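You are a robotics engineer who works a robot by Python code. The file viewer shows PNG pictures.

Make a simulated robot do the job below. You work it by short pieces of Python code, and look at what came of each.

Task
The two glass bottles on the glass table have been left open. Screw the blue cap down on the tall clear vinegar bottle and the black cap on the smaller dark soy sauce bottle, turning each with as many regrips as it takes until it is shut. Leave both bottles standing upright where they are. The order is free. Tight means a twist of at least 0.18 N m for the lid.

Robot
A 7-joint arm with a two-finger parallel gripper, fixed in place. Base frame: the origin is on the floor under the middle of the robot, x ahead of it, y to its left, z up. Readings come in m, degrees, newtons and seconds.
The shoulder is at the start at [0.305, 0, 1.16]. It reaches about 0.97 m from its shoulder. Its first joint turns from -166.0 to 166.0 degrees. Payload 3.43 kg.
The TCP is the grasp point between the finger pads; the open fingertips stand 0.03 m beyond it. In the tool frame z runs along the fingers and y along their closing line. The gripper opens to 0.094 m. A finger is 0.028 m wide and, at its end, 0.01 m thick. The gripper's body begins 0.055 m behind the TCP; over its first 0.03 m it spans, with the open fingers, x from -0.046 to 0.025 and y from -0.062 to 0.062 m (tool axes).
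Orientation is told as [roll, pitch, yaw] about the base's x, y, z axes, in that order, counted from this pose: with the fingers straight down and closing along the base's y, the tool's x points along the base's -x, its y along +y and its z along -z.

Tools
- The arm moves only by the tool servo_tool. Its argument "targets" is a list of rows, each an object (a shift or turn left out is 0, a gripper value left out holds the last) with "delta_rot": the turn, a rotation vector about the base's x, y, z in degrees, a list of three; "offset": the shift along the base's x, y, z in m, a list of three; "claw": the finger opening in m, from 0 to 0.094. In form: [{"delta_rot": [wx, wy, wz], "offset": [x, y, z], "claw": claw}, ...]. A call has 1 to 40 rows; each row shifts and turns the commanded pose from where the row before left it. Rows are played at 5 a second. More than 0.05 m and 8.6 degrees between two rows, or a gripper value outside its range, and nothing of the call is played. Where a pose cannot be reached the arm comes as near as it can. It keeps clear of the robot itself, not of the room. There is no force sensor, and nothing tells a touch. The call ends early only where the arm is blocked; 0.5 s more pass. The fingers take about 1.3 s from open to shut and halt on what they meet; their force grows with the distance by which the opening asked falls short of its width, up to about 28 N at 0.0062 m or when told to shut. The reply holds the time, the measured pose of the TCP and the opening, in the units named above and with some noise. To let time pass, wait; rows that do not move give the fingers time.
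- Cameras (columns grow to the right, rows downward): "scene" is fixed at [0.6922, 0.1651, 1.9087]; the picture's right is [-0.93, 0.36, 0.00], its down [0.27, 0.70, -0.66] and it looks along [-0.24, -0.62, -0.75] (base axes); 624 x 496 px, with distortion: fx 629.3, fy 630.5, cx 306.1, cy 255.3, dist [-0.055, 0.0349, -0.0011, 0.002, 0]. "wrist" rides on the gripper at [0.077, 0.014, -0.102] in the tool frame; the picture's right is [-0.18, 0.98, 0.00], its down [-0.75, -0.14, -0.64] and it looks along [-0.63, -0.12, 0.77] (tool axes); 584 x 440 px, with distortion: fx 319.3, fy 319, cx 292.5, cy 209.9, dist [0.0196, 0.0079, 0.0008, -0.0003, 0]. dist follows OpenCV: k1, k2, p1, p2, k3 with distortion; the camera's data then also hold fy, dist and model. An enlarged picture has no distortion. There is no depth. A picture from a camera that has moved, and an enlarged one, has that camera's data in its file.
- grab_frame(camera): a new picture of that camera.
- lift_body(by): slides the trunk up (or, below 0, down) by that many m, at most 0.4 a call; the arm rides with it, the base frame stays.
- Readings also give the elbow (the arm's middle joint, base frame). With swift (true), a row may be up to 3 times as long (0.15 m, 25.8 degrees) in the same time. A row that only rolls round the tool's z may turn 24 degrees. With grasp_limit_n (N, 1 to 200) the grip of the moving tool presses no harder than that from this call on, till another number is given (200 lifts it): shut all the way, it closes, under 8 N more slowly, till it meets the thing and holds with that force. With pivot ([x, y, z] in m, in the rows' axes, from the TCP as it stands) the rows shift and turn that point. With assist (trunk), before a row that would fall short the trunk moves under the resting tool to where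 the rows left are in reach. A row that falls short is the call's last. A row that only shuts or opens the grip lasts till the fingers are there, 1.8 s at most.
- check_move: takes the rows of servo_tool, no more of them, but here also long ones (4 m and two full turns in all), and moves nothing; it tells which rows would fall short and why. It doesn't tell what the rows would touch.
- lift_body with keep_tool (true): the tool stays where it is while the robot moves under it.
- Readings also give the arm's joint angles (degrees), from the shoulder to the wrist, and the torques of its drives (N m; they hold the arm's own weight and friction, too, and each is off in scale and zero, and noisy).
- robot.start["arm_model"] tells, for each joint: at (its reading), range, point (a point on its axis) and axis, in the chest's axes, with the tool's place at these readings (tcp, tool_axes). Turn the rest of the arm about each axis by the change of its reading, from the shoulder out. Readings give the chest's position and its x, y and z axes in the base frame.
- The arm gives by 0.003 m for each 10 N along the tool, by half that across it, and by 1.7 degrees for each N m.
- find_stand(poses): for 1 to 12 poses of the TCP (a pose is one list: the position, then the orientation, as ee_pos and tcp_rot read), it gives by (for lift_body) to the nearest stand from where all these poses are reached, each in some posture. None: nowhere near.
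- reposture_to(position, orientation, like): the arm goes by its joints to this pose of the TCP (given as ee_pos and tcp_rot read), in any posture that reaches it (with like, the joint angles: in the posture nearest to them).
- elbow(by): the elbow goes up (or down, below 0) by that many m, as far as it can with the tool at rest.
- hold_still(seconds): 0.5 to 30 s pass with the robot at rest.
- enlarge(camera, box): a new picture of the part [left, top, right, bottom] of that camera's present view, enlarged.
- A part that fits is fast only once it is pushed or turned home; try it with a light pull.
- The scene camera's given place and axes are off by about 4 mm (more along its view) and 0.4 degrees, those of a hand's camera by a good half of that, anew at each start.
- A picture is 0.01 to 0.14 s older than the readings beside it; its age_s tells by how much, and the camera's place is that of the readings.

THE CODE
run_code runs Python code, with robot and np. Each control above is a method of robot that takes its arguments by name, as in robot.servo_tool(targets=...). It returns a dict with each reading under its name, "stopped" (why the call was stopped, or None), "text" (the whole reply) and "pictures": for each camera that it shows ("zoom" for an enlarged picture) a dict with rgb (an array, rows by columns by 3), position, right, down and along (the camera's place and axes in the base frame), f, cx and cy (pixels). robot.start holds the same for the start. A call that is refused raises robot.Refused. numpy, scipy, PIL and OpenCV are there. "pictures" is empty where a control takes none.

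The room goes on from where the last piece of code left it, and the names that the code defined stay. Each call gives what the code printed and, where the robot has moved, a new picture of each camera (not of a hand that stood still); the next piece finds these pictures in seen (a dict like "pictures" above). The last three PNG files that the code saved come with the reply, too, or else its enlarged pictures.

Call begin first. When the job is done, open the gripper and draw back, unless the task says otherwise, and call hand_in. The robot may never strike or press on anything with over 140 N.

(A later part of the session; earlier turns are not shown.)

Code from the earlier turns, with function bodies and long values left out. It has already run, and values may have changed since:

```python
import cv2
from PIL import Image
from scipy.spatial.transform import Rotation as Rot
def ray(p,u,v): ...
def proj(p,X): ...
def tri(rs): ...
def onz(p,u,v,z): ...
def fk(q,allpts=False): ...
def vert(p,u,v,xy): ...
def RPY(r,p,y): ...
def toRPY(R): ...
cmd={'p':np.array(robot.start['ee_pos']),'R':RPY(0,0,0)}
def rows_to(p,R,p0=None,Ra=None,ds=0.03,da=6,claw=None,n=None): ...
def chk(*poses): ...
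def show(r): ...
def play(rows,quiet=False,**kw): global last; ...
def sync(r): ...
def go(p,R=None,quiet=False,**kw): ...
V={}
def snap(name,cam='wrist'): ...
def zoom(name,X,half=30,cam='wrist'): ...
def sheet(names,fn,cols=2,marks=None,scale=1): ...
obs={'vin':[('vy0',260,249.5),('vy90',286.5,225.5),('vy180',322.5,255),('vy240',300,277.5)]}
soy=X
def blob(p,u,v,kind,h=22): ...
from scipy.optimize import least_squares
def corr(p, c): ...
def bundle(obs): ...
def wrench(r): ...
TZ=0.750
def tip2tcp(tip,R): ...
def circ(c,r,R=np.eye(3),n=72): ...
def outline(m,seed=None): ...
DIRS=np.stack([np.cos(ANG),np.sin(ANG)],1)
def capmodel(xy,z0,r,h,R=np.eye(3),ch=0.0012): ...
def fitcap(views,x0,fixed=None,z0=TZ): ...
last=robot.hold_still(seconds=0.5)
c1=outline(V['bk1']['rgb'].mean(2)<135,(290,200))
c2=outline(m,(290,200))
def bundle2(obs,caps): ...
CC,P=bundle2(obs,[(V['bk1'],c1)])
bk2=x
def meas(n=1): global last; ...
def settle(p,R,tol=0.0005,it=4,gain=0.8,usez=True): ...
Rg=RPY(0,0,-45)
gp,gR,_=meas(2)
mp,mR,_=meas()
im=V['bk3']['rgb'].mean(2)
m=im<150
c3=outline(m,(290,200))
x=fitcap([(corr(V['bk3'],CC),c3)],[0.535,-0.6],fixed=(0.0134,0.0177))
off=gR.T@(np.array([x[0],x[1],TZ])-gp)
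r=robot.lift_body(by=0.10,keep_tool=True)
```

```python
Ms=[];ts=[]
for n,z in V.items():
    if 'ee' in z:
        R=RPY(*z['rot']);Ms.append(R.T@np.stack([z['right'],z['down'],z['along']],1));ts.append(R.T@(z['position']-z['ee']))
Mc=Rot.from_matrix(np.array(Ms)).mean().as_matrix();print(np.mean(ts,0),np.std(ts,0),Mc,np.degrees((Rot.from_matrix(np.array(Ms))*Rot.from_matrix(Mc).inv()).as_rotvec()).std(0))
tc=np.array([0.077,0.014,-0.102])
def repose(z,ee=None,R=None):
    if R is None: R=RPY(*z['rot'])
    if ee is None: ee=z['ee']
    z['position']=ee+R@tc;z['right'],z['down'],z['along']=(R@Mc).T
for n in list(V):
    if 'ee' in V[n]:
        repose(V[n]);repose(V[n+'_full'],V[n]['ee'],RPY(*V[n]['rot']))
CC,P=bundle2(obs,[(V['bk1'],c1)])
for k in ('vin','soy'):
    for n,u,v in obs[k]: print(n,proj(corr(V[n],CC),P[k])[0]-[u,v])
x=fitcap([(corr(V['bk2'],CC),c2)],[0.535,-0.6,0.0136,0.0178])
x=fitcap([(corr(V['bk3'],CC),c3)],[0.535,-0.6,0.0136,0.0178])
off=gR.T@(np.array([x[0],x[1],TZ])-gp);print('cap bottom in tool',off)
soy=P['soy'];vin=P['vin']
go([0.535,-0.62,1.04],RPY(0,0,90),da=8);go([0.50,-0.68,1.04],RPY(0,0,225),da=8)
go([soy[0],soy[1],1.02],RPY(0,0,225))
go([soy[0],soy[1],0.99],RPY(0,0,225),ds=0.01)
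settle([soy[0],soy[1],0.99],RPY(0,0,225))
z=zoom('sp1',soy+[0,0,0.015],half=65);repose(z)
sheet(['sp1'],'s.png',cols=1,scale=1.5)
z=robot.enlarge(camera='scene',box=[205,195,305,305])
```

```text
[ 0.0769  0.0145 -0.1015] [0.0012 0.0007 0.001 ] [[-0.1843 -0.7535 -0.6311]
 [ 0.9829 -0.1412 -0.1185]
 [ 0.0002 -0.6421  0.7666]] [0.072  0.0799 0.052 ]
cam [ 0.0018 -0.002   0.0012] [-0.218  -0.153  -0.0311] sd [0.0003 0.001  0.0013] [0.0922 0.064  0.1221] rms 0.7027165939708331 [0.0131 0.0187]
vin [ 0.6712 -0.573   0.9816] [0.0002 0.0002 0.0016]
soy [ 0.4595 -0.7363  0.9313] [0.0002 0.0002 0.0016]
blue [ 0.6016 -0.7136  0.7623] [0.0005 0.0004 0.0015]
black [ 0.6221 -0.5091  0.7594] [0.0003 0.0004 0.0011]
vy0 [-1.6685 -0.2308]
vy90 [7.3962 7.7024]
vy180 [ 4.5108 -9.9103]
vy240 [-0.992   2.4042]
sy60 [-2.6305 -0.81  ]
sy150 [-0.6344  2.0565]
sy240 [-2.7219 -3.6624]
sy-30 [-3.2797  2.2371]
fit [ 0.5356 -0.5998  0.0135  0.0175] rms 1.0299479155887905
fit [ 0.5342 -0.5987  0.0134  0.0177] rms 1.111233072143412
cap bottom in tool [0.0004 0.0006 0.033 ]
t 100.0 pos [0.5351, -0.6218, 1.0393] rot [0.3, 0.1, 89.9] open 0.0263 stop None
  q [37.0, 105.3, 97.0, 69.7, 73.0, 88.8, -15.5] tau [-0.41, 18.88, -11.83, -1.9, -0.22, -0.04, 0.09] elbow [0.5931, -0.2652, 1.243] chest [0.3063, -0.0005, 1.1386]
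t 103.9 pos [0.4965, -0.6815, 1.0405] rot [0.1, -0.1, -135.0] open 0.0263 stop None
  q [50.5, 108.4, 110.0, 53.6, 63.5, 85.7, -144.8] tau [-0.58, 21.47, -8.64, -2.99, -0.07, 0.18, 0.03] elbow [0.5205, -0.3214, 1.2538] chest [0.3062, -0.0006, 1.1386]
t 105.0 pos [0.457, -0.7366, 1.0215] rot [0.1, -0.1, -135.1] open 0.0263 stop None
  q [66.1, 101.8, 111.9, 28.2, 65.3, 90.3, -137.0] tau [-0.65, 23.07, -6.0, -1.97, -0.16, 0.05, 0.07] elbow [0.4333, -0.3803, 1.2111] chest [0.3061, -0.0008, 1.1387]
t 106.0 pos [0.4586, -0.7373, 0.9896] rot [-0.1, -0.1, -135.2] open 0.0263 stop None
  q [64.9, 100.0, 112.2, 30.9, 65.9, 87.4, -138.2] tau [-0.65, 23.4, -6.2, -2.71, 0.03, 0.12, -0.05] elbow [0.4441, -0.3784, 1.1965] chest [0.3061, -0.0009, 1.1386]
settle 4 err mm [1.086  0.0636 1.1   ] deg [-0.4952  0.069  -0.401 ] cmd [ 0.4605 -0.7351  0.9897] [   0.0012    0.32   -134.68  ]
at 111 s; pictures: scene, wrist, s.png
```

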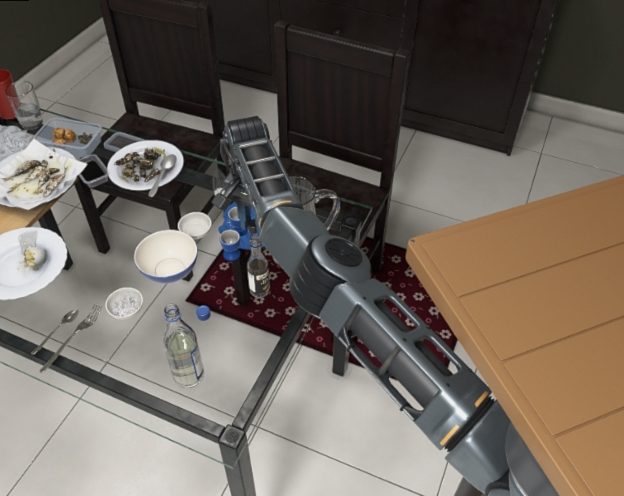

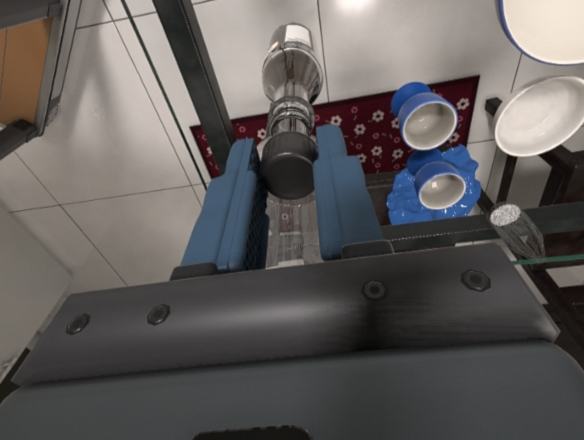

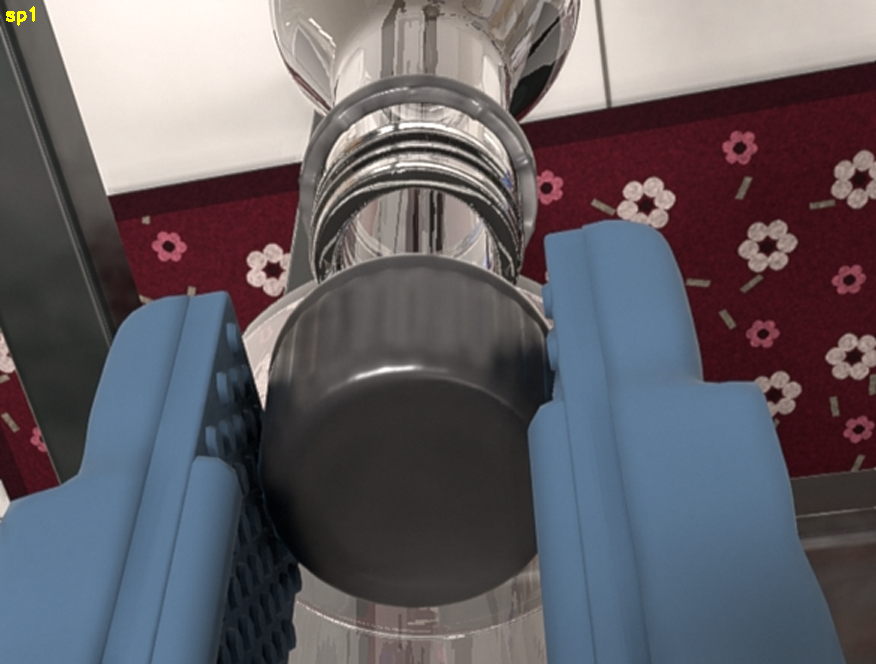

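```python
def shot(name,half=60):
    mp,mR,_=meas(2)
    z=zoom(name,mp+mR@[0,0,0.04],half=half);z['ee']=mp;z['rot']=toRPY(mR);repose(z)
    V[name+'c']=corr(z,CC);V[name+'c']['ee']=mp;V[name+'c']['R']=mR
    print(name,mp,toRPY(mR));return z
def overlay(names,fn,marksfn,scale=1.5,cols=2):
    ims=[]
    for n in names:
        p=V[n];im=cv2.resize(np.ascontiguousarray(p['rgb']),None,fx=scale,fy=scale,interpolation=cv2.INTER_CUBIC)
        for X,col in marksfn(p):
            for u,v in proj(p,X): cv2.circle(im,(int(round((u+.5)*scale-.5)),int(round((v+.5)*scale-.5))),1,col,-1)
        cv2.putText(im,n,(5,20),0,0.6,(255,255,0),2);ims.append(im)
    h=max(i.shape[0] for i in ims);w=max(i.shape[1] for i in ims);rows=(len(ims)+cols-1)//cols
    S=np.zeros((rows*h,cols*w,3),np.uint8)
    for k,im in enumerate(ims): S[k//cols*h:k//cols*h+im.shape[0],k%cols*w:k%cols*w+im.shape[1]]=im
    Image.fromarray(S).save(fn)
zt=0.975
for yaw in (45,135,225):
    if yaw==45: go([soy[0],soy[1],0.985],RPY(0,0,135),da=8,quiet=True)
    go([soy[0],soy[1],zt],RPY(0,0,yaw),da=8,ds=0.01)
    shot('sq%d'%yaw,half=50)
mf=lambda p:[(circ(soy,0.0105),(255,0,0)),(circ(soy-[0,0,0.0185],0.0135),(255,0,0)),(circ(p['ee']+p['R']@[0,0,0.033],0.0134,p['R']),(0,255,0))]
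overlay(['sq45c','sq135c','sq225c'],'s.png',mf,scale=1.3)
```

```text
t 116.5 pos [0.4566, -0.738, 0.975] rot [0.3, -0.1, 44.5] open 0.0263 stop None
  q [64.3, 96.5, 102.7, 30.7, 75.7, 89.4, 41.2] tau [0.03, 22.67, -6.52, -1.54, 0.04, 0.14, 0.08] elbow [0.4429, -0.3777, 1.1787] chest [0.3061, -0.0009, 1.1386]
sq45 [ 0.4566 -0.738   0.9751] [ 0.3 -0.1 44.8]
t 120.4 pos [0.457, -0.7375, 0.9755] rot [0.0, -0.3, 135.0] open 0.0263 stop None
  q [64.2, 97.2, 105.2, 31.1, 73.2, 88.6, -49.1] tau [0.02, 22.99, -6.08, -1.65, -0.16, 0.05, 0.08] elbow [0.4438, -0.374, 1.1827] chest [0.3061, -0.0009, 1.1386]
sq135 [ 0.4569 -0.7375  0.9754] [  0.1  -0.3 134.7]
t 124.2 pos [0.4588, -0.7381, 0.9764] rot [-0.1, -0.2, -135.1] open 0.0263 stop None
  q [63.9, 97.9, 109.2, 32.3, 69.4, 86.4, -139.2] tau [-0.26, 22.89, -7.14, -2.98, -0.24, 0.14, 0.11] elbow [0.4503, -0.3755, 1.1911] chest [0.3054, -0.0007, 1.1481]
sq225 [ 0.4586 -0.7382  0.9764] [   0.     -0.25 -135.3 ]
at 125 s; pictures: scene, wrist, s.png
```

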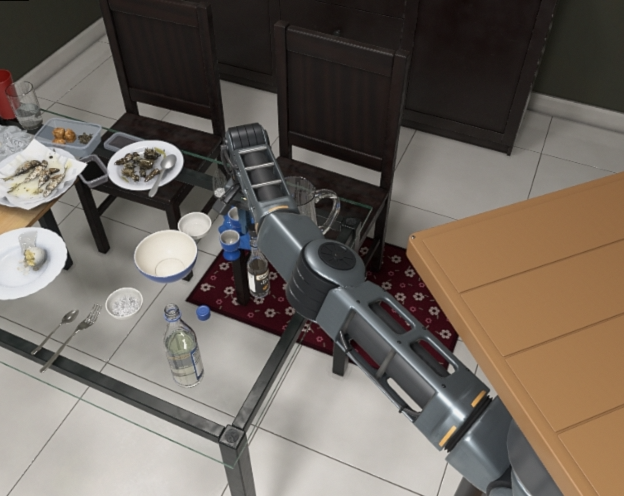

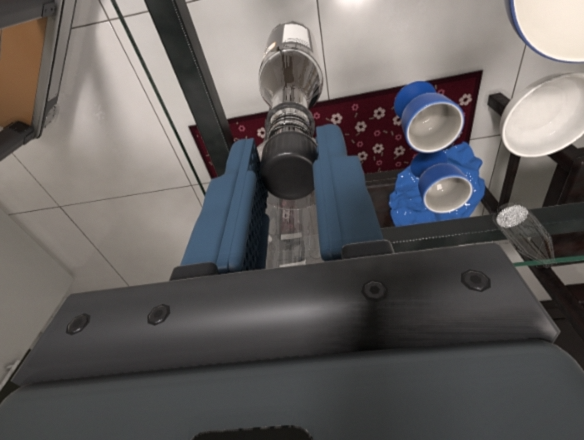

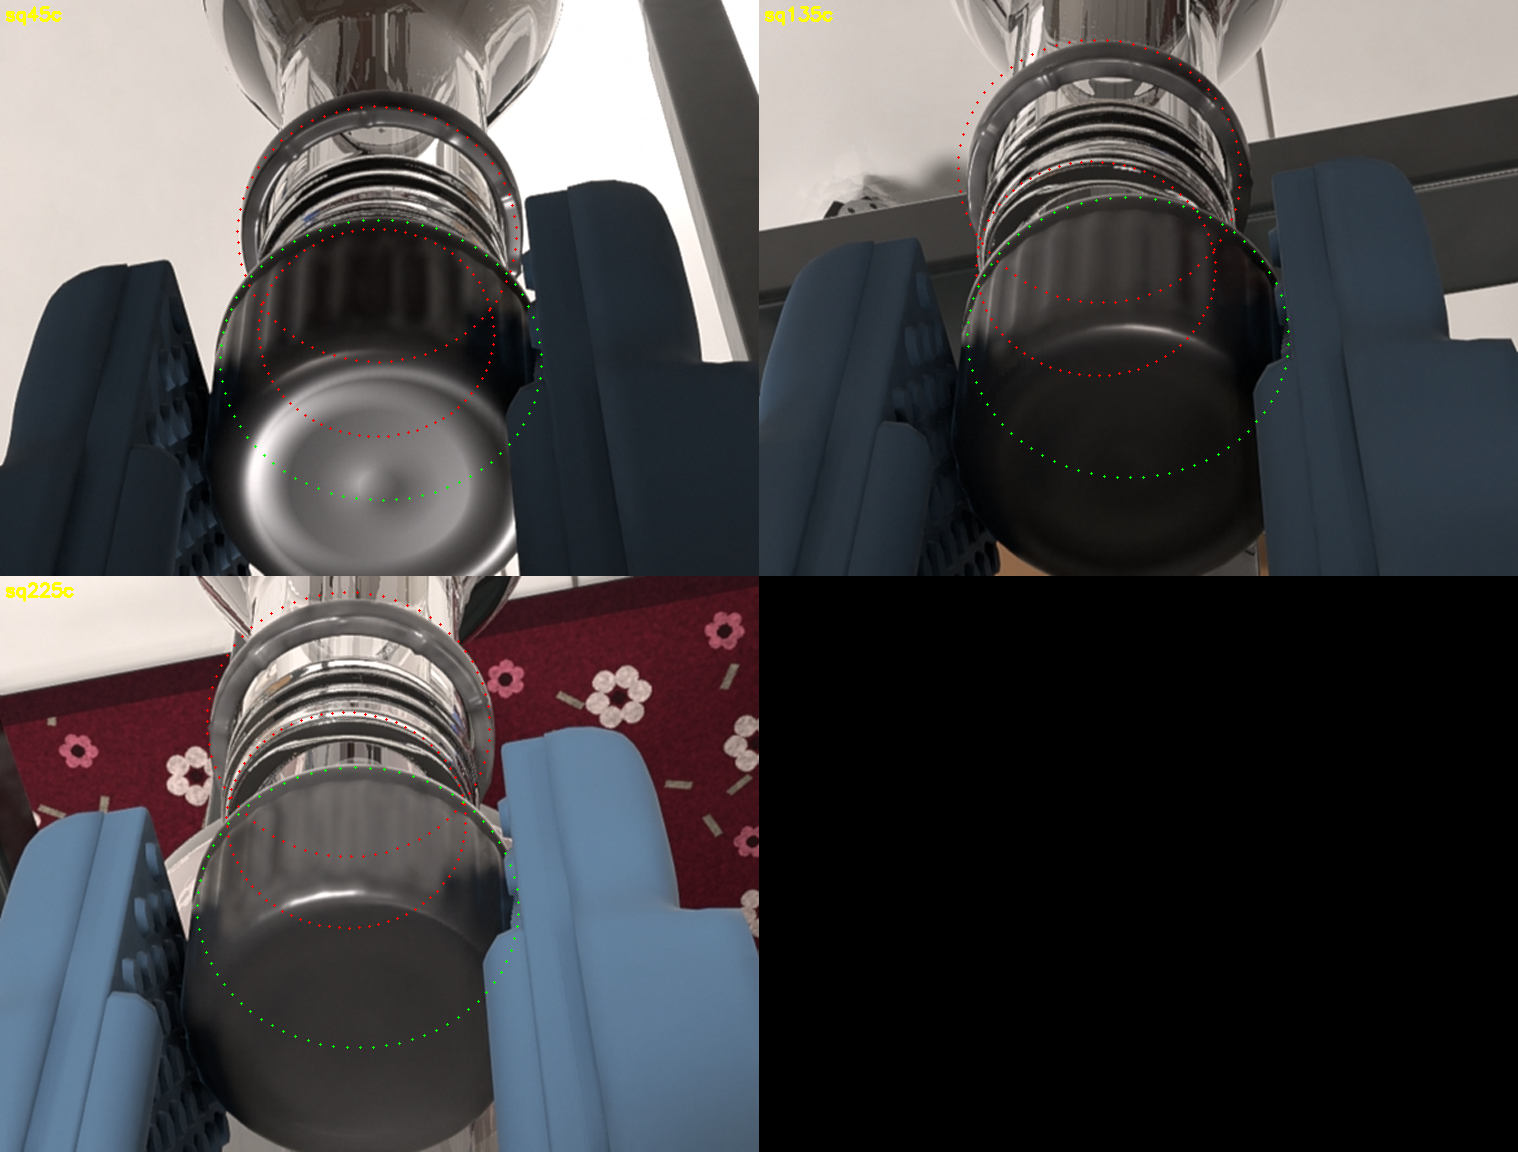

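```python
soy=np.array([0.4587,-0.7369,0.9313])
Rs=RPY(0,0,235)
go([soy[0],soy[1]+0.0008,0.969],Rs,ds=0.004)
settle([soy[0],soy[1],0.969],Rs,usez=False,tol=0.0006)
shot('sr0',half=50)
overlay(['sr0c'],'s.png',mf,scale=1.6,cols=1)
```

```text
t 126.1 pos [0.4586, -0.7358, 0.9688] rot [0.0, -0.2, -125.1] open 0.0263 stop None
  q [63.6, 97.7, 109.9, 33.4, 69.2, 85.6, -149.7] tau [-0.75, 23.71, -6.23, -2.66, -0.05, 0.0, -0.01] elbow [0.4495, -0.3784, 1.1878] chest [0.3054, -0.0008, 1.1481]
settle 4 err mm [ 1.3 -0.2  0. ] deg [0.091  0.3029 0.3003] cmd [ 0.46   -0.7365  0.969 ] [   0.0008    0.0797 -124.9205]
sr0 [ 0.4574 -0.7367  0.9703] [   0.3    0.1 -125.3]
at 132 s; pictures: scene, wrist, s.png
```

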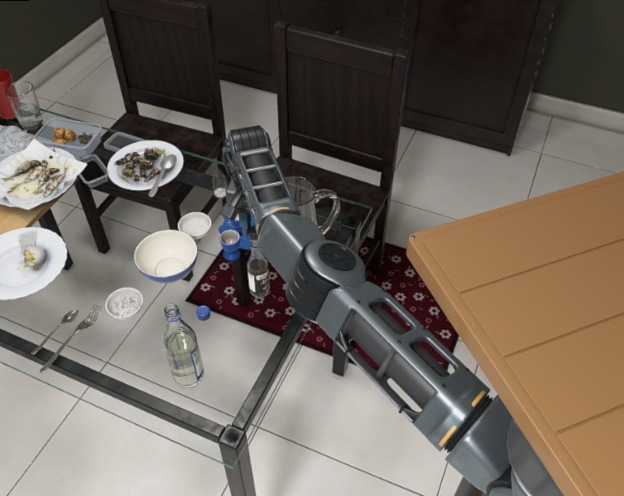

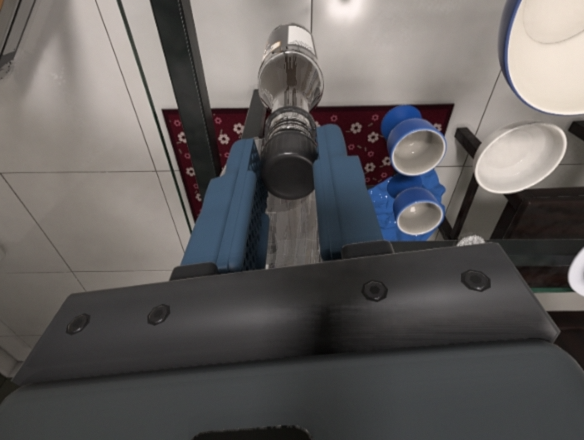

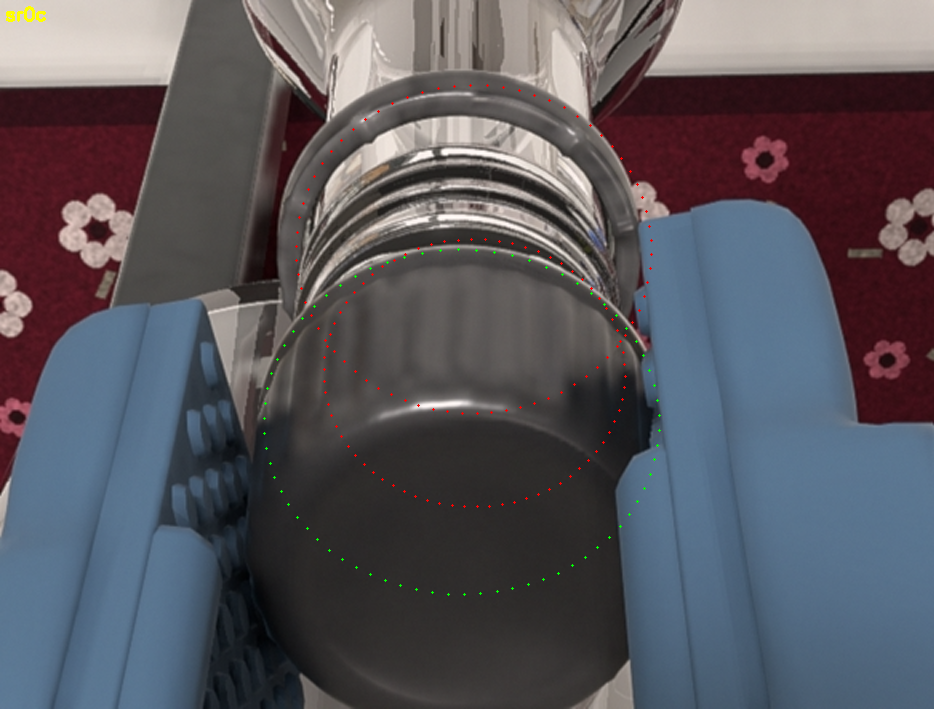

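```python
def tmove(dx,dy,dz=0):
    R=cmd['R'];return play([{'offset':(R[:,0]*dx+R[:,1]*dy+np.array([0,0,dz])).tolist()}],quiet=True)
tmove(0.0012,0.0004,-0.001)
shot('sr1',half=50);print(cmd['p'])
def mf2(p,zr=0.9313-0.0185,zm=0.9313,rr=0.0135,rm=0.0105,rc=0.0134,hb=0.033):
    b=p['ee']+p['R']@[0,0,hb]
    return [(circ([b[0],b[1],zm],rm),(255,0,0)),(circ([b[0],b[1],zr],rr),(255,0,0)),(circ(b,rc,p['R']),(0,255,0))]
overlay(['sr1c'],'s.png',mf2,scale=1.6,cols=1)
```

```text
sr1 [ 0.4571 -0.7366  0.968 ] [   0.3    0.1 -125.3]
[ 0.461  -0.7357  0.968 ]
at 133 s; pictures: scene, wrist, s.png
```

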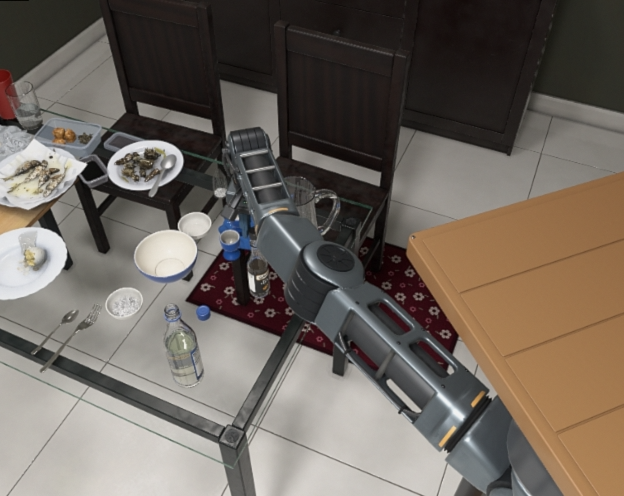

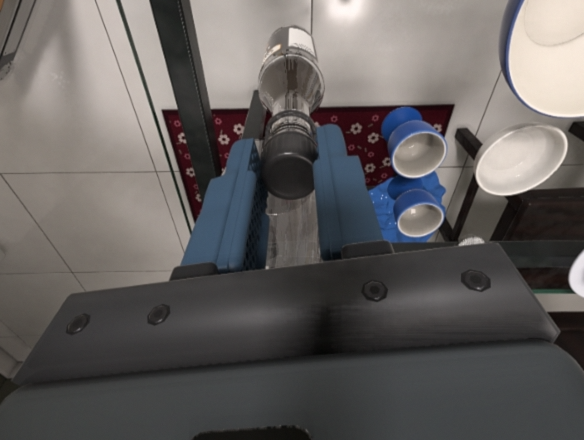

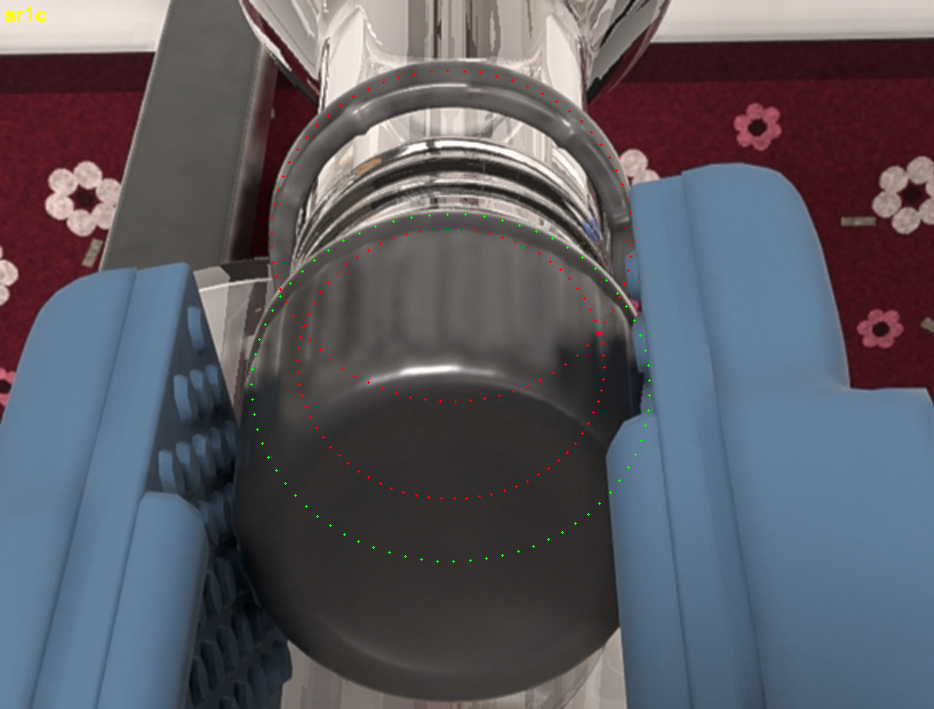

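```python
def descend(zmin,step=0.0015,lag=0.0035,dt=4.0):
    _,_,t0=meas(3);print('base',t0)
    while cmd['p'][2]-step>=zmin-1e-6:
        r=play([{'offset':[0,0,-step]}],quiet=True)
        d=r['ee_pos'][2]-cmd['p'][2];t2=r['joint torques'][1]
        print(round(cmd['p'][2],4),r['ee_pos'],r['tcp_rot'],round(d*1000,1),r['joint torques'])
        if d>lag or t2<t0[1]-dt: break
    return t0
t0=descend(0.944)
shot('sr2',half=50)
overlay(['sr2c'],'s.png',mf2,scale=1.6,cols=1)
```

```text
base [-0.55   23.2067 -6.8967 -2.59   -0.0967  0.11    0.05  ]
0.9665 [0.4589, -0.7359, 0.9667] [0.3, 0.1, -125.3] 0.2 [-0.48, 22.68, -6.05, -2.1, -0.1, -0.05, 0.07]
0.965 [0.4592, -0.7369, 0.9647] [0.2, 0.0, -125.3] -0.3 [-0.17, 23.62, -6.21, -2.59, -0.05, 0.04, 0.09]
0.9635 [0.4593, -0.7376, 0.9654] [0.2, 0.0, -125.3] 1.9 [-0.21, 22.08, -6.35, -2.17, -0.13, -0.06, 0.08]
0.962 [0.4591, -0.7374, 0.9653] [0.2, 0.1, -125.3] 3.3 [-0.74, 19.33, -5.49, -1.06, -0.13, -0.06, 0.05]
0.9605 [0.4593, -0.7377, 0.9653] [0.2, 0.1, -125.3] 4.8 [-0.5, 18.51, -4.9, -1.07, 0.0, -0.16, 0.06]
sr2 [ 0.4592 -0.7377  0.9653] [   0.2    0.1 -125.3]
at 138 s; pictures: scene, wrist, s.png
```

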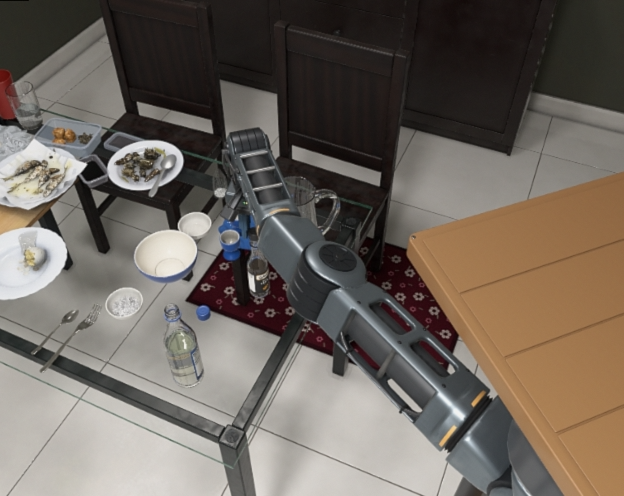

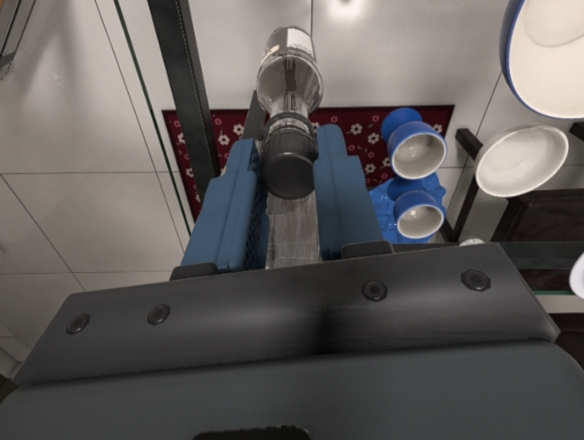

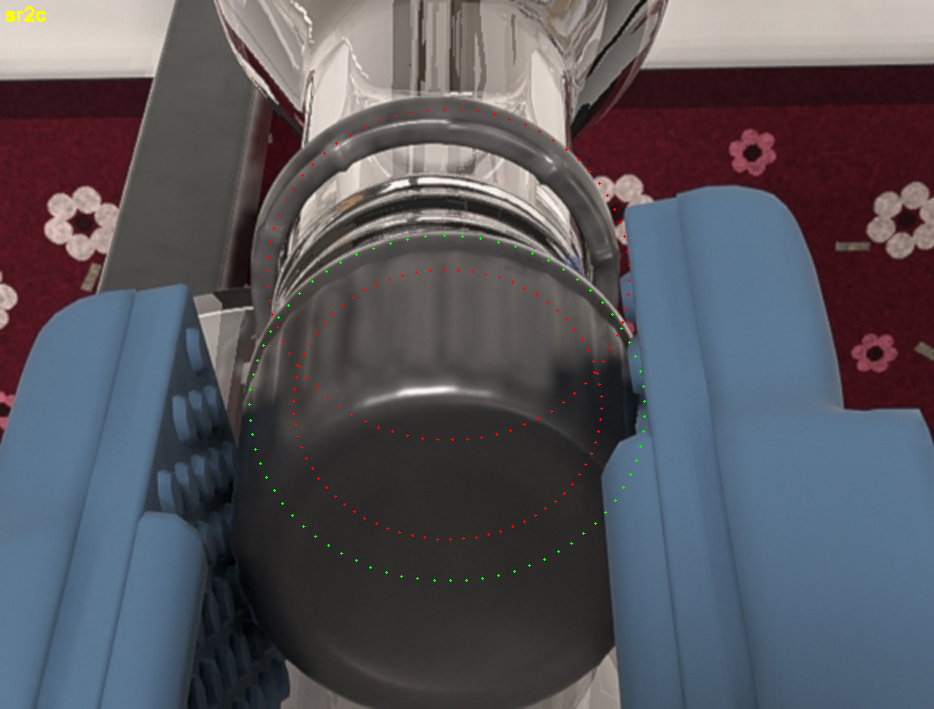

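```python
go([cmd['p'][0],cmd['p'][1],0.967],ds=0.004,quiet=True)
tmove(0.0007,-0.0007)
shot('sr3',half=50)
t0=descend(0.944,step=0.001,lag=0.0025,dt=3)
shot('sr4',half=50)
overlay(['sr3c','sr4c'],'s.png',mf2,scale=1.6,cols=2)
```

```text
sr3 [ 0.4567 -0.7359  0.968 ] [   0.3    0.1 -125.3]
base [-0.3267 23.25   -6.7833 -1.88   -0.1167  0.0933  0.0533]
0.966 [0.4585, -0.7363, 0.9665] [0.3, 0.1, -125.3] 0.5 [-0.69, 23.07, -7.34, -2.16, -0.12, 0.12, 0.12]
0.965 [0.4573, -0.7357, 0.9656] [0.2, 0.1, -125.3] 0.6 [-0.17, 23.31, -6.37, -2.2, 0.0, 0.1, -0.08]
0.964 [0.4587, -0.7357, 0.9648] [0.3, 0.0, -125.3] 0.8 [-0.69, 22.31, -6.71, -2.2, -0.04, 0.06, 0.15]
0.963 [0.4581, -0.7355, 0.9629] [0.3, 0.0, -125.3] -0.1 [-0.58, 22.67, -7.3, -1.49, 0.0, 0.05, 0.03]
0.962 [0.458, -0.7355, 0.9629] [0.3, 0.1, -125.3] 0.9 [-0.7, 23.22, -6.2, -2.37, -0.06, 0.17, 0.05]
0.961 [0.4587, -0.7349, 0.9622] [0.3, 0.0, -125.3] 1.2 [0.15, 22.33, -7.19, -2.09, -0.16, 0.09, 0.12]
0.96 [0.4584, -0.7347, 0.9616] [0.3, 0.1, -125.3] 1.6 [-1.26, 22.77, -6.6, -1.98, -0.08, 0.09, -0.08]
0.959 [0.4584, -0.7347, 0.9593] [0.3, 0.1, -125.3] 0.3 [-0.1, 23.9, -6.76, -2.29, -0.12, 0.06, 0.04]
0.958 [0.4584, -0.7341, 0.9586] [0.3, 0.0, -125.3] 0.6 [-0.83, 23.01, -6.55, -1.57, -0.02, 0.08, -0.05]
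0.957 [0.4587, -0.7361, 0.9576] [0.3, 0.0, -125.3] 0.6 [-0.58, 23.16, -7.24, -2.15, -0.01, 0.0, -0.04]
0.956 [0.4581, -0.7355, 0.958] [0.3, 0.1, -125.3] 2.0 [-0.22, 22.43, -6.44, -2.88, -0.01, 0.1, 0.1]
0.955 [0.4582, -0.736, 0.9551] [0.3, 0.1, -125.3] 0.1 [-0.84, 23.49, -5.93, -3.02, -0.14, 0.17, 0.2]
0.954 [0.4583, -0.736, 0.955] [0.3, 0.1, -125.3] 1.0 [-1.34, 23.37, -6.57, -2.47, -0.11, 0.04, 0.08]
0.953 [0.4584, -0.7361, 0.9542] [0.1, 0.1, -125.3] 1.2 [-0.22, 22.88, -5.74, -2.6, -0.08, 0.1, 0.05]
0.952 [0.4583, -0.7349, 0.9537] [0.0, 0.0, -125.3] 1.7 [-0.7, 20.59, -6.19, -2.09, 0.12, -0.23, 0.07]
0.951 [0.4582, -0.735, 0.9537] [0.0, 0.0, -125.3] 2.7 [-0.21, 19.79, -4.78, -1.23, 0.17, -0.09, 0.07]
sr4 [ 0.4582 -0.7351  0.9537] [   0.     0.  -125.3]
at 151 s; pictures: scene, wrist, s.png
```

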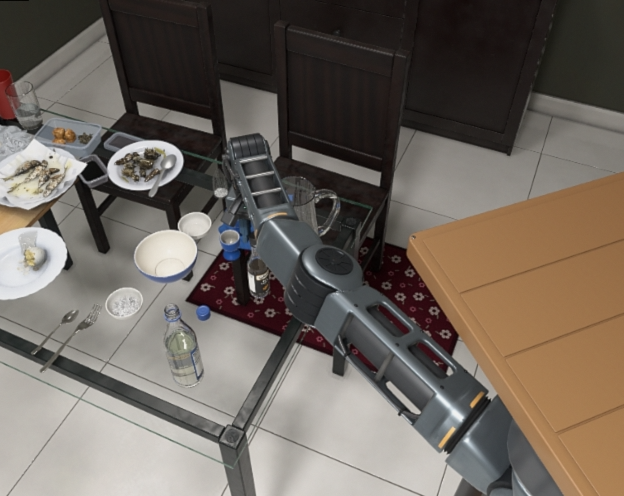

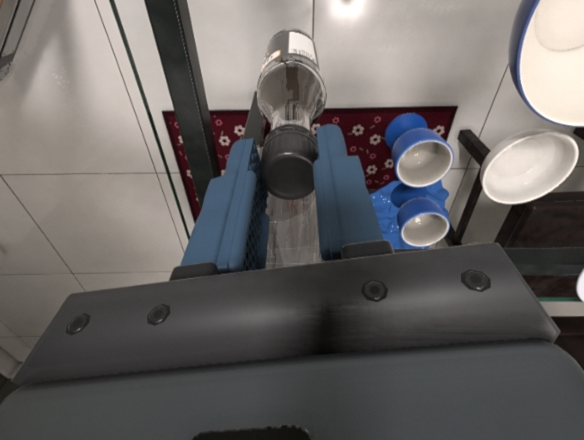

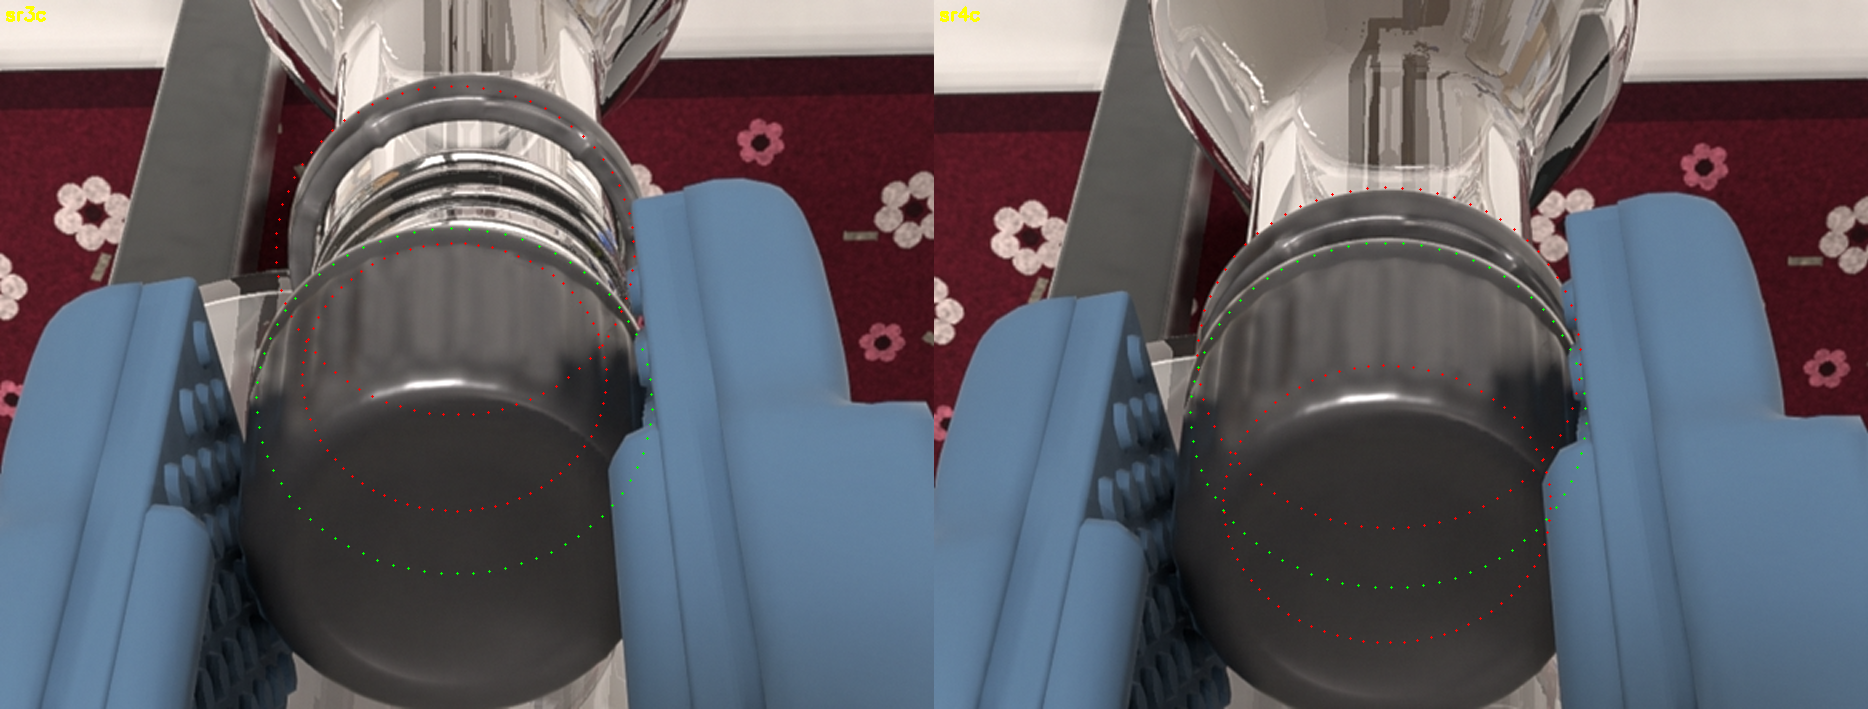

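```python
def lab(name,box):
    z=robot.enlarge(camera='scene',box=box)['pictures']['zoom'];V[name]=z;return z
SB=[225,232,305,302]
turned=0
def turn(deg,rate=5,dz=0.0,n=2):
    global turned
    k=max(1,int(round(abs(deg)/rate)))
    r=play([{'delta_rot':[0,0,-deg/k],'offset':[0,0,dz/k]}]*k,quiet=True)
    turned+=deg
    mp,mR,t=meas(n)
    w=np.degrees(Rot.from_matrix(mR@cmd['R'].T).as_rotvec())
    print('turned',turned,'pos',mp,'lag mm',(mp-cmd['p'])*1000,'rot lag',np.round(w,2),'t2 %.1f t7 %.3f (%.2f)'%(t[1],t[6],r['joint torques'][6]),'q7',last['joint angles'][6],'open',last['opening'])
    return mp,w,t
lab('l0',SB)
tmove(0,0,-0.0015)
for i in range(6):
    turn(30,dz=-0.00025)
    if i in (1,3,5): lab('l%d'%(i//2+1),SB)
sheet(['l0','l1','l2','l3'],'s.png')
```

```text
turned 30 pos [ 0.4584 -0.7352  0.9534] lag mm [-2.4217 -0.4296  4.149 ] rot lag [ 0.06  0.34 -0.18] t2 20.4 t7 0.045 (0.16) q7 -119.8 open 0.0263
turned 60 pos [ 0.4606 -0.7354  0.9535] lag mm [-0.2217 -0.6296  4.499 ] rot lag [0.02 0.28 0.12] t2 19.4 t7 0.110 (0.13) q7 -90.2 open 0.0263
turned 90 pos [ 0.4605 -0.7355  0.9532] lag mm [-0.3217 -0.7296  4.449 ] rot lag [-0.04  0.12 -0.38] t2 20.1 t7 0.165 (0.21) q7 -59.9 open 0.0263
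turned 120 pos [ 0.4604 -0.7349  0.9528] lag mm [-0.4217 -0.1296  4.299 ] rot lag [ 0.03  0.24 -0.18] t2 19.6 t7 0.065 (0.07) q7 -30.3 open 0.0263
turned 150 pos [ 0.4577 -0.7346  0.953 ] lag mm [-3.1217  0.1704  4.749 ] rot lag [ 0.29  0.07 -0.08] t2 20.6 t7 0.075 (0.09) q7 -0.5 open 0.0263
turned 180 pos [ 0.4585 -0.7352  0.9519] lag mm [-2.3717 -0.4796  3.899 ] rot lag [ 0.43 -0.05  0.12] t2 21.3 t7 0.095 (0.13) q7 29.4 open 0.0263
at 167 s; pictures: scene, wrist, s.png
```

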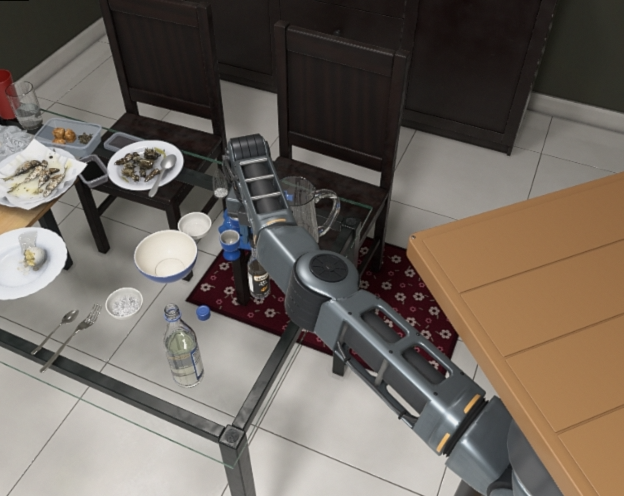

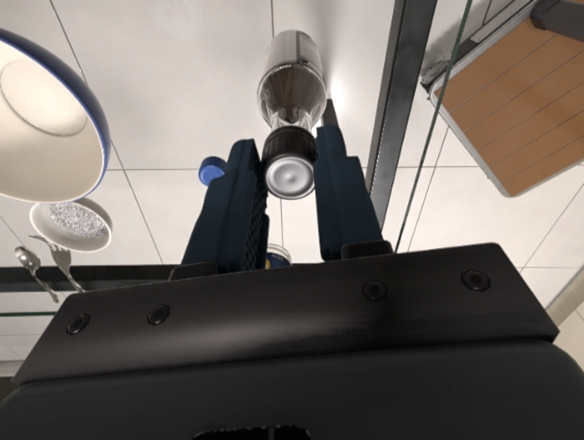

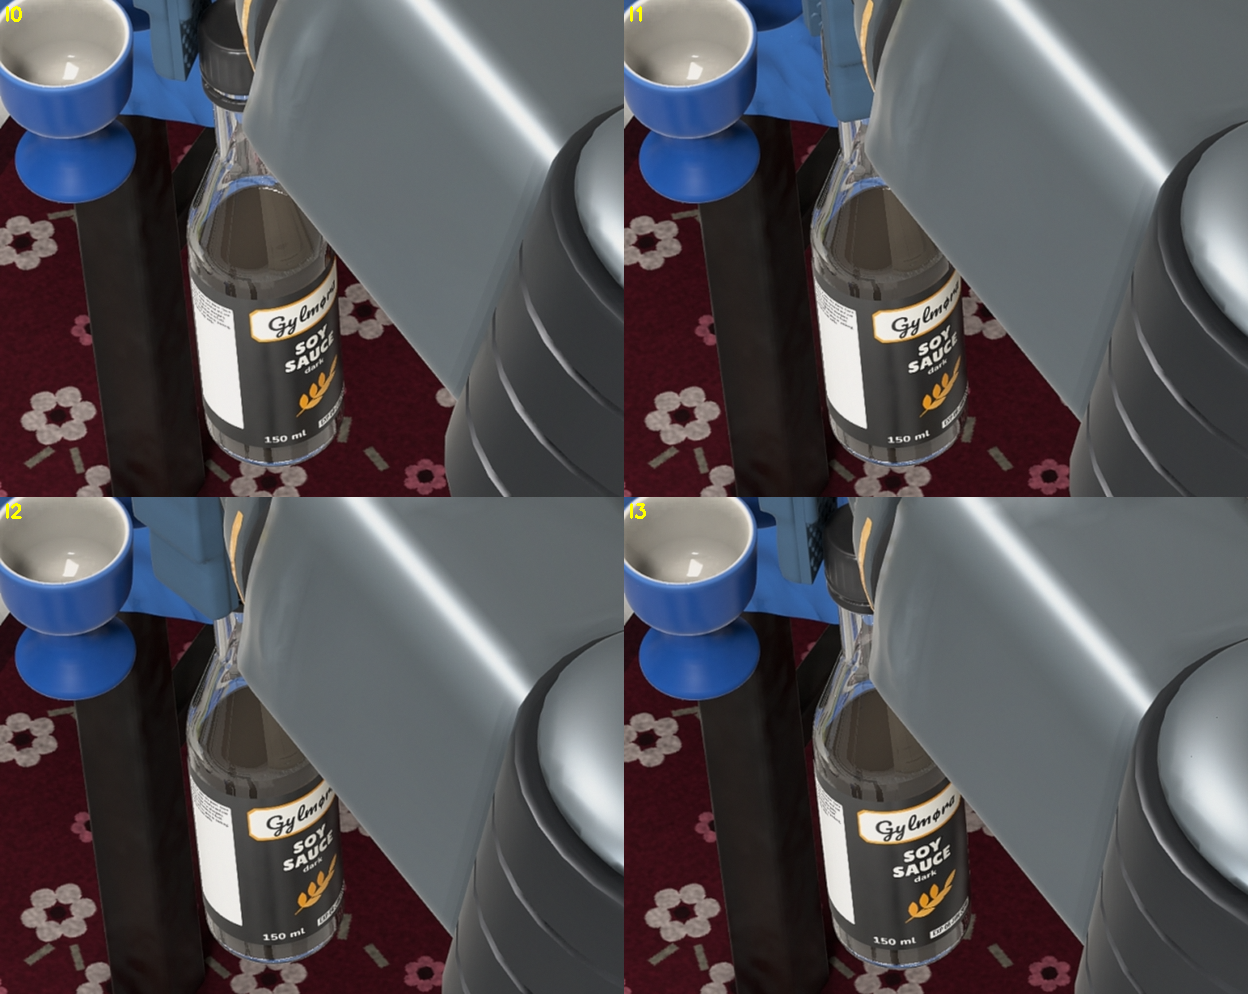

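```python
def press(F,t20,lever=0.72,zstep=0.002,maxlag=0.03):
    for i in range(15):
        mp,mR,t=meas(1);f=(t20-t[1])/lever
        print('  press cmdz %.4f pos'%cmd['p'][2],mp,np.round(toRPY(mR),1),'F %.1f'%f,t)
        if f>=F or mp[2]-cmd['p'][2]>maxlag: break
        tmove(0,0,-zstep)
press(14,23.2)
SB=[228,250,292,302]
lab('l0',SB);shot('w0',half=70)
for i in range(3):
    turn(20,dz=-0.0002);lab('l%d'%(i+1),SB)
shot('w1',half=70)
sheet(['w0','w1'],'s2.png')
sheet(['l0','l1','l2','l3'],'s.png')
```

```text
press cmdz 0.9480 pos [ 0.4584 -0.7353  0.9519] [ 0.2 -0.3 55.2] F 2.8 [ 0.53 21.16 -6.05 -1.04 -0.22 -0.28  0.11]
  press cmdz 0.9460 pos [ 0.4586 -0.7358  0.9519] [ 0.3 -0.3 55.2] F 6.3 [-0.33 18.65 -4.93  0.25 -0.13 -0.41  0.07]
  press cmdz 0.9440 pos [ 0.4586 -0.7353  0.9519] [ 0.3 -0.2 55.1] F 9.9 [ 0.   16.08 -4.14 -0.33 -0.17 -0.42  0.1 ]
  press cmdz 0.9420 pos [ 0.4585 -0.7358  0.9519] [ 0.3 -0.3 55.2] F 9.6 [ 0.06 16.31 -3.47 -0.24 -0.01 -0.51  0.15]
  press cmdz 0.9400 pos [ 0.4583 -0.7355  0.9518] [ 0.3 -0.2 55.3] F 14.3 [ 0.45 12.89 -2.39  0.26 -0.08 -0.53  0.16]
w0 [ 0.4583 -0.7356  0.9518] [ 0.3 -0.1 55.2]
turned 200 pos [ 0.4597 -0.7348  0.9511] lag mm [-1.0717 -0.0296 11.299 ] rot lag [ 0.5   0.07 -0.08] t2 12.9 t7 0.090 (0.11) q7 50.1 open 0.0263
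turned 220 pos [ 0.4582 -0.7338  0.9519] lag mm [-2.5717  0.9704 12.299 ] rot lag [ 0.14 -0.15 -0.18] t2 11.7 t7 0.090 (0.06) q7 69.4 open 0.0263
turned 240 pos [ 0.4582 -0.7336  0.9517] lag mm [-2.6217  1.1704 12.299 ] rot lag [ 0.09 -0.09 -0.28] t2 12.1 t7 0.045 (0.13) q7 89.3 open 0.0263
w1 [ 0.4582 -0.7336  0.9517] [ 0.1  0.  -5.2]
at 180 s; pictures: scene, wrist, s2.png, s.png
```

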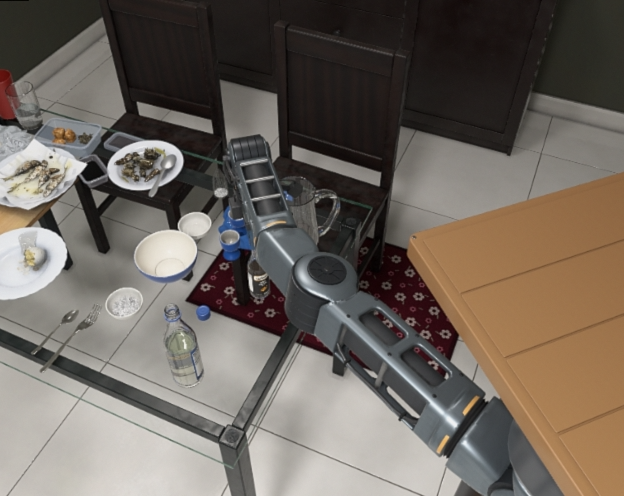

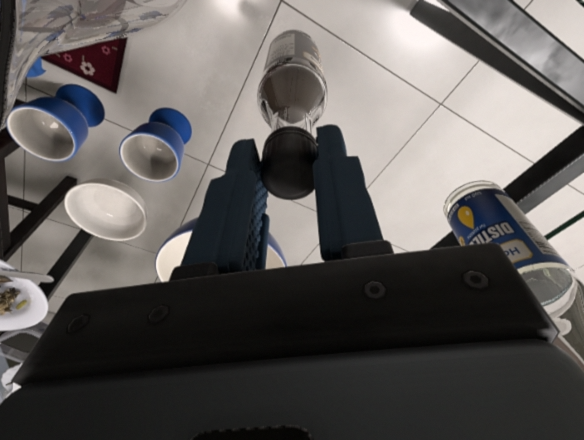

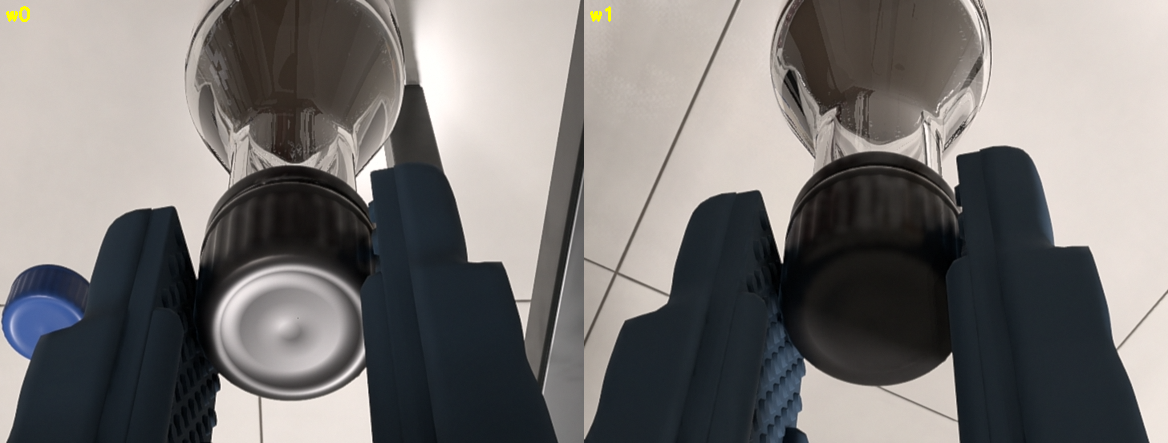

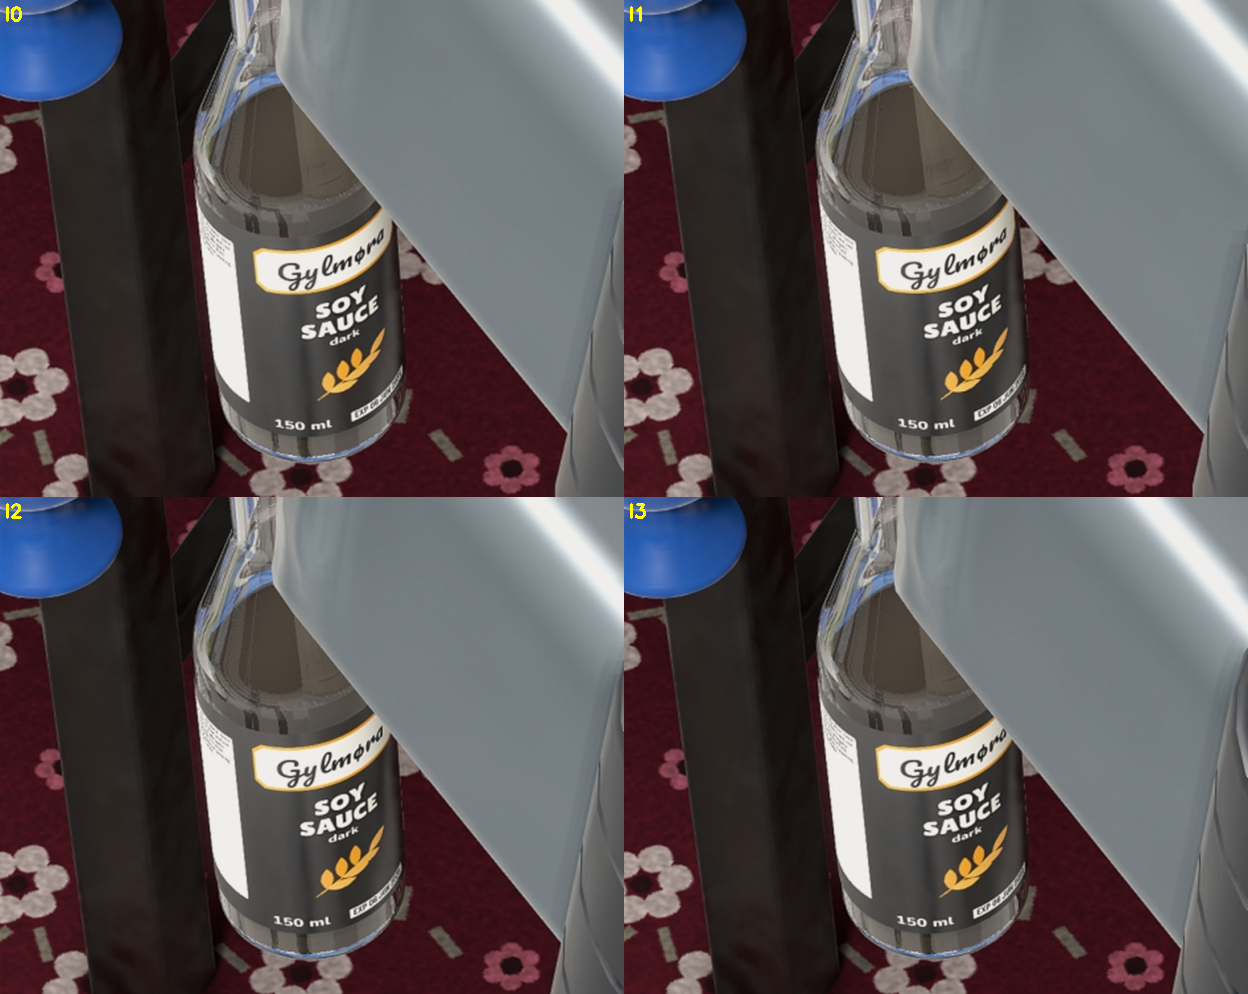

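```python
def track(ref,cur,box):
    x0,y0,x1,y1=box
    a=cv2.cvtColor(np.ascontiguousarray(ref['rgb']),cv2.COLOR_RGB2GRAY);b=cv2.cvtColor(np.ascontiguousarray(cur['rgb']),cv2.COLOR_RGB2GRAY)
    m=cv2.matchTemplate(b,a[y0:y1,x0:x1],cv2.TM_CCOEFF_NORMED);_,s,_,l=cv2.minMaxLoc(m)
    return l[0]-x0,l[1]-y0,round(s,2)
V['ref']=V['l3'];TB=(268,385,340,436)
for i in range(5):
    mp,w,t=turn(15,dz=-0.00012,n=3);z=lab('l0',SB);tr=track(V['ref'],z,TB);print('   label',tr)
    if abs(tr[0])>5 or t[6]>0.3: break
shot('w1',half=70)
sheet(['l0','w1'],'s.png')
```

```text
turned 255 pos [ 0.4587 -0.7334  0.9516] lag mm [-2.1217  1.3704 12.319 ] rot lag [-0.09  0.05  0.02] t2 13.0 t7 0.143 (0.17) q7 104.0 open 0.0263
   label (-1, 0, 1.0)
turned 270 pos [ 0.4592 -0.7355  0.9513] lag mm [-1.6217 -0.7296 12.139 ] rot lag [ 0.17 -0.1  -0.08] t2 12.6 t7 0.093 (0.24) q7 119.8 open 0.0263
   label (-15, -1, 0.79)
w1 [ 0.4592 -0.7355  0.9513] [  0.2   0.1 -35. ]
at 186 s; pictures: scene, wrist, s.png
```

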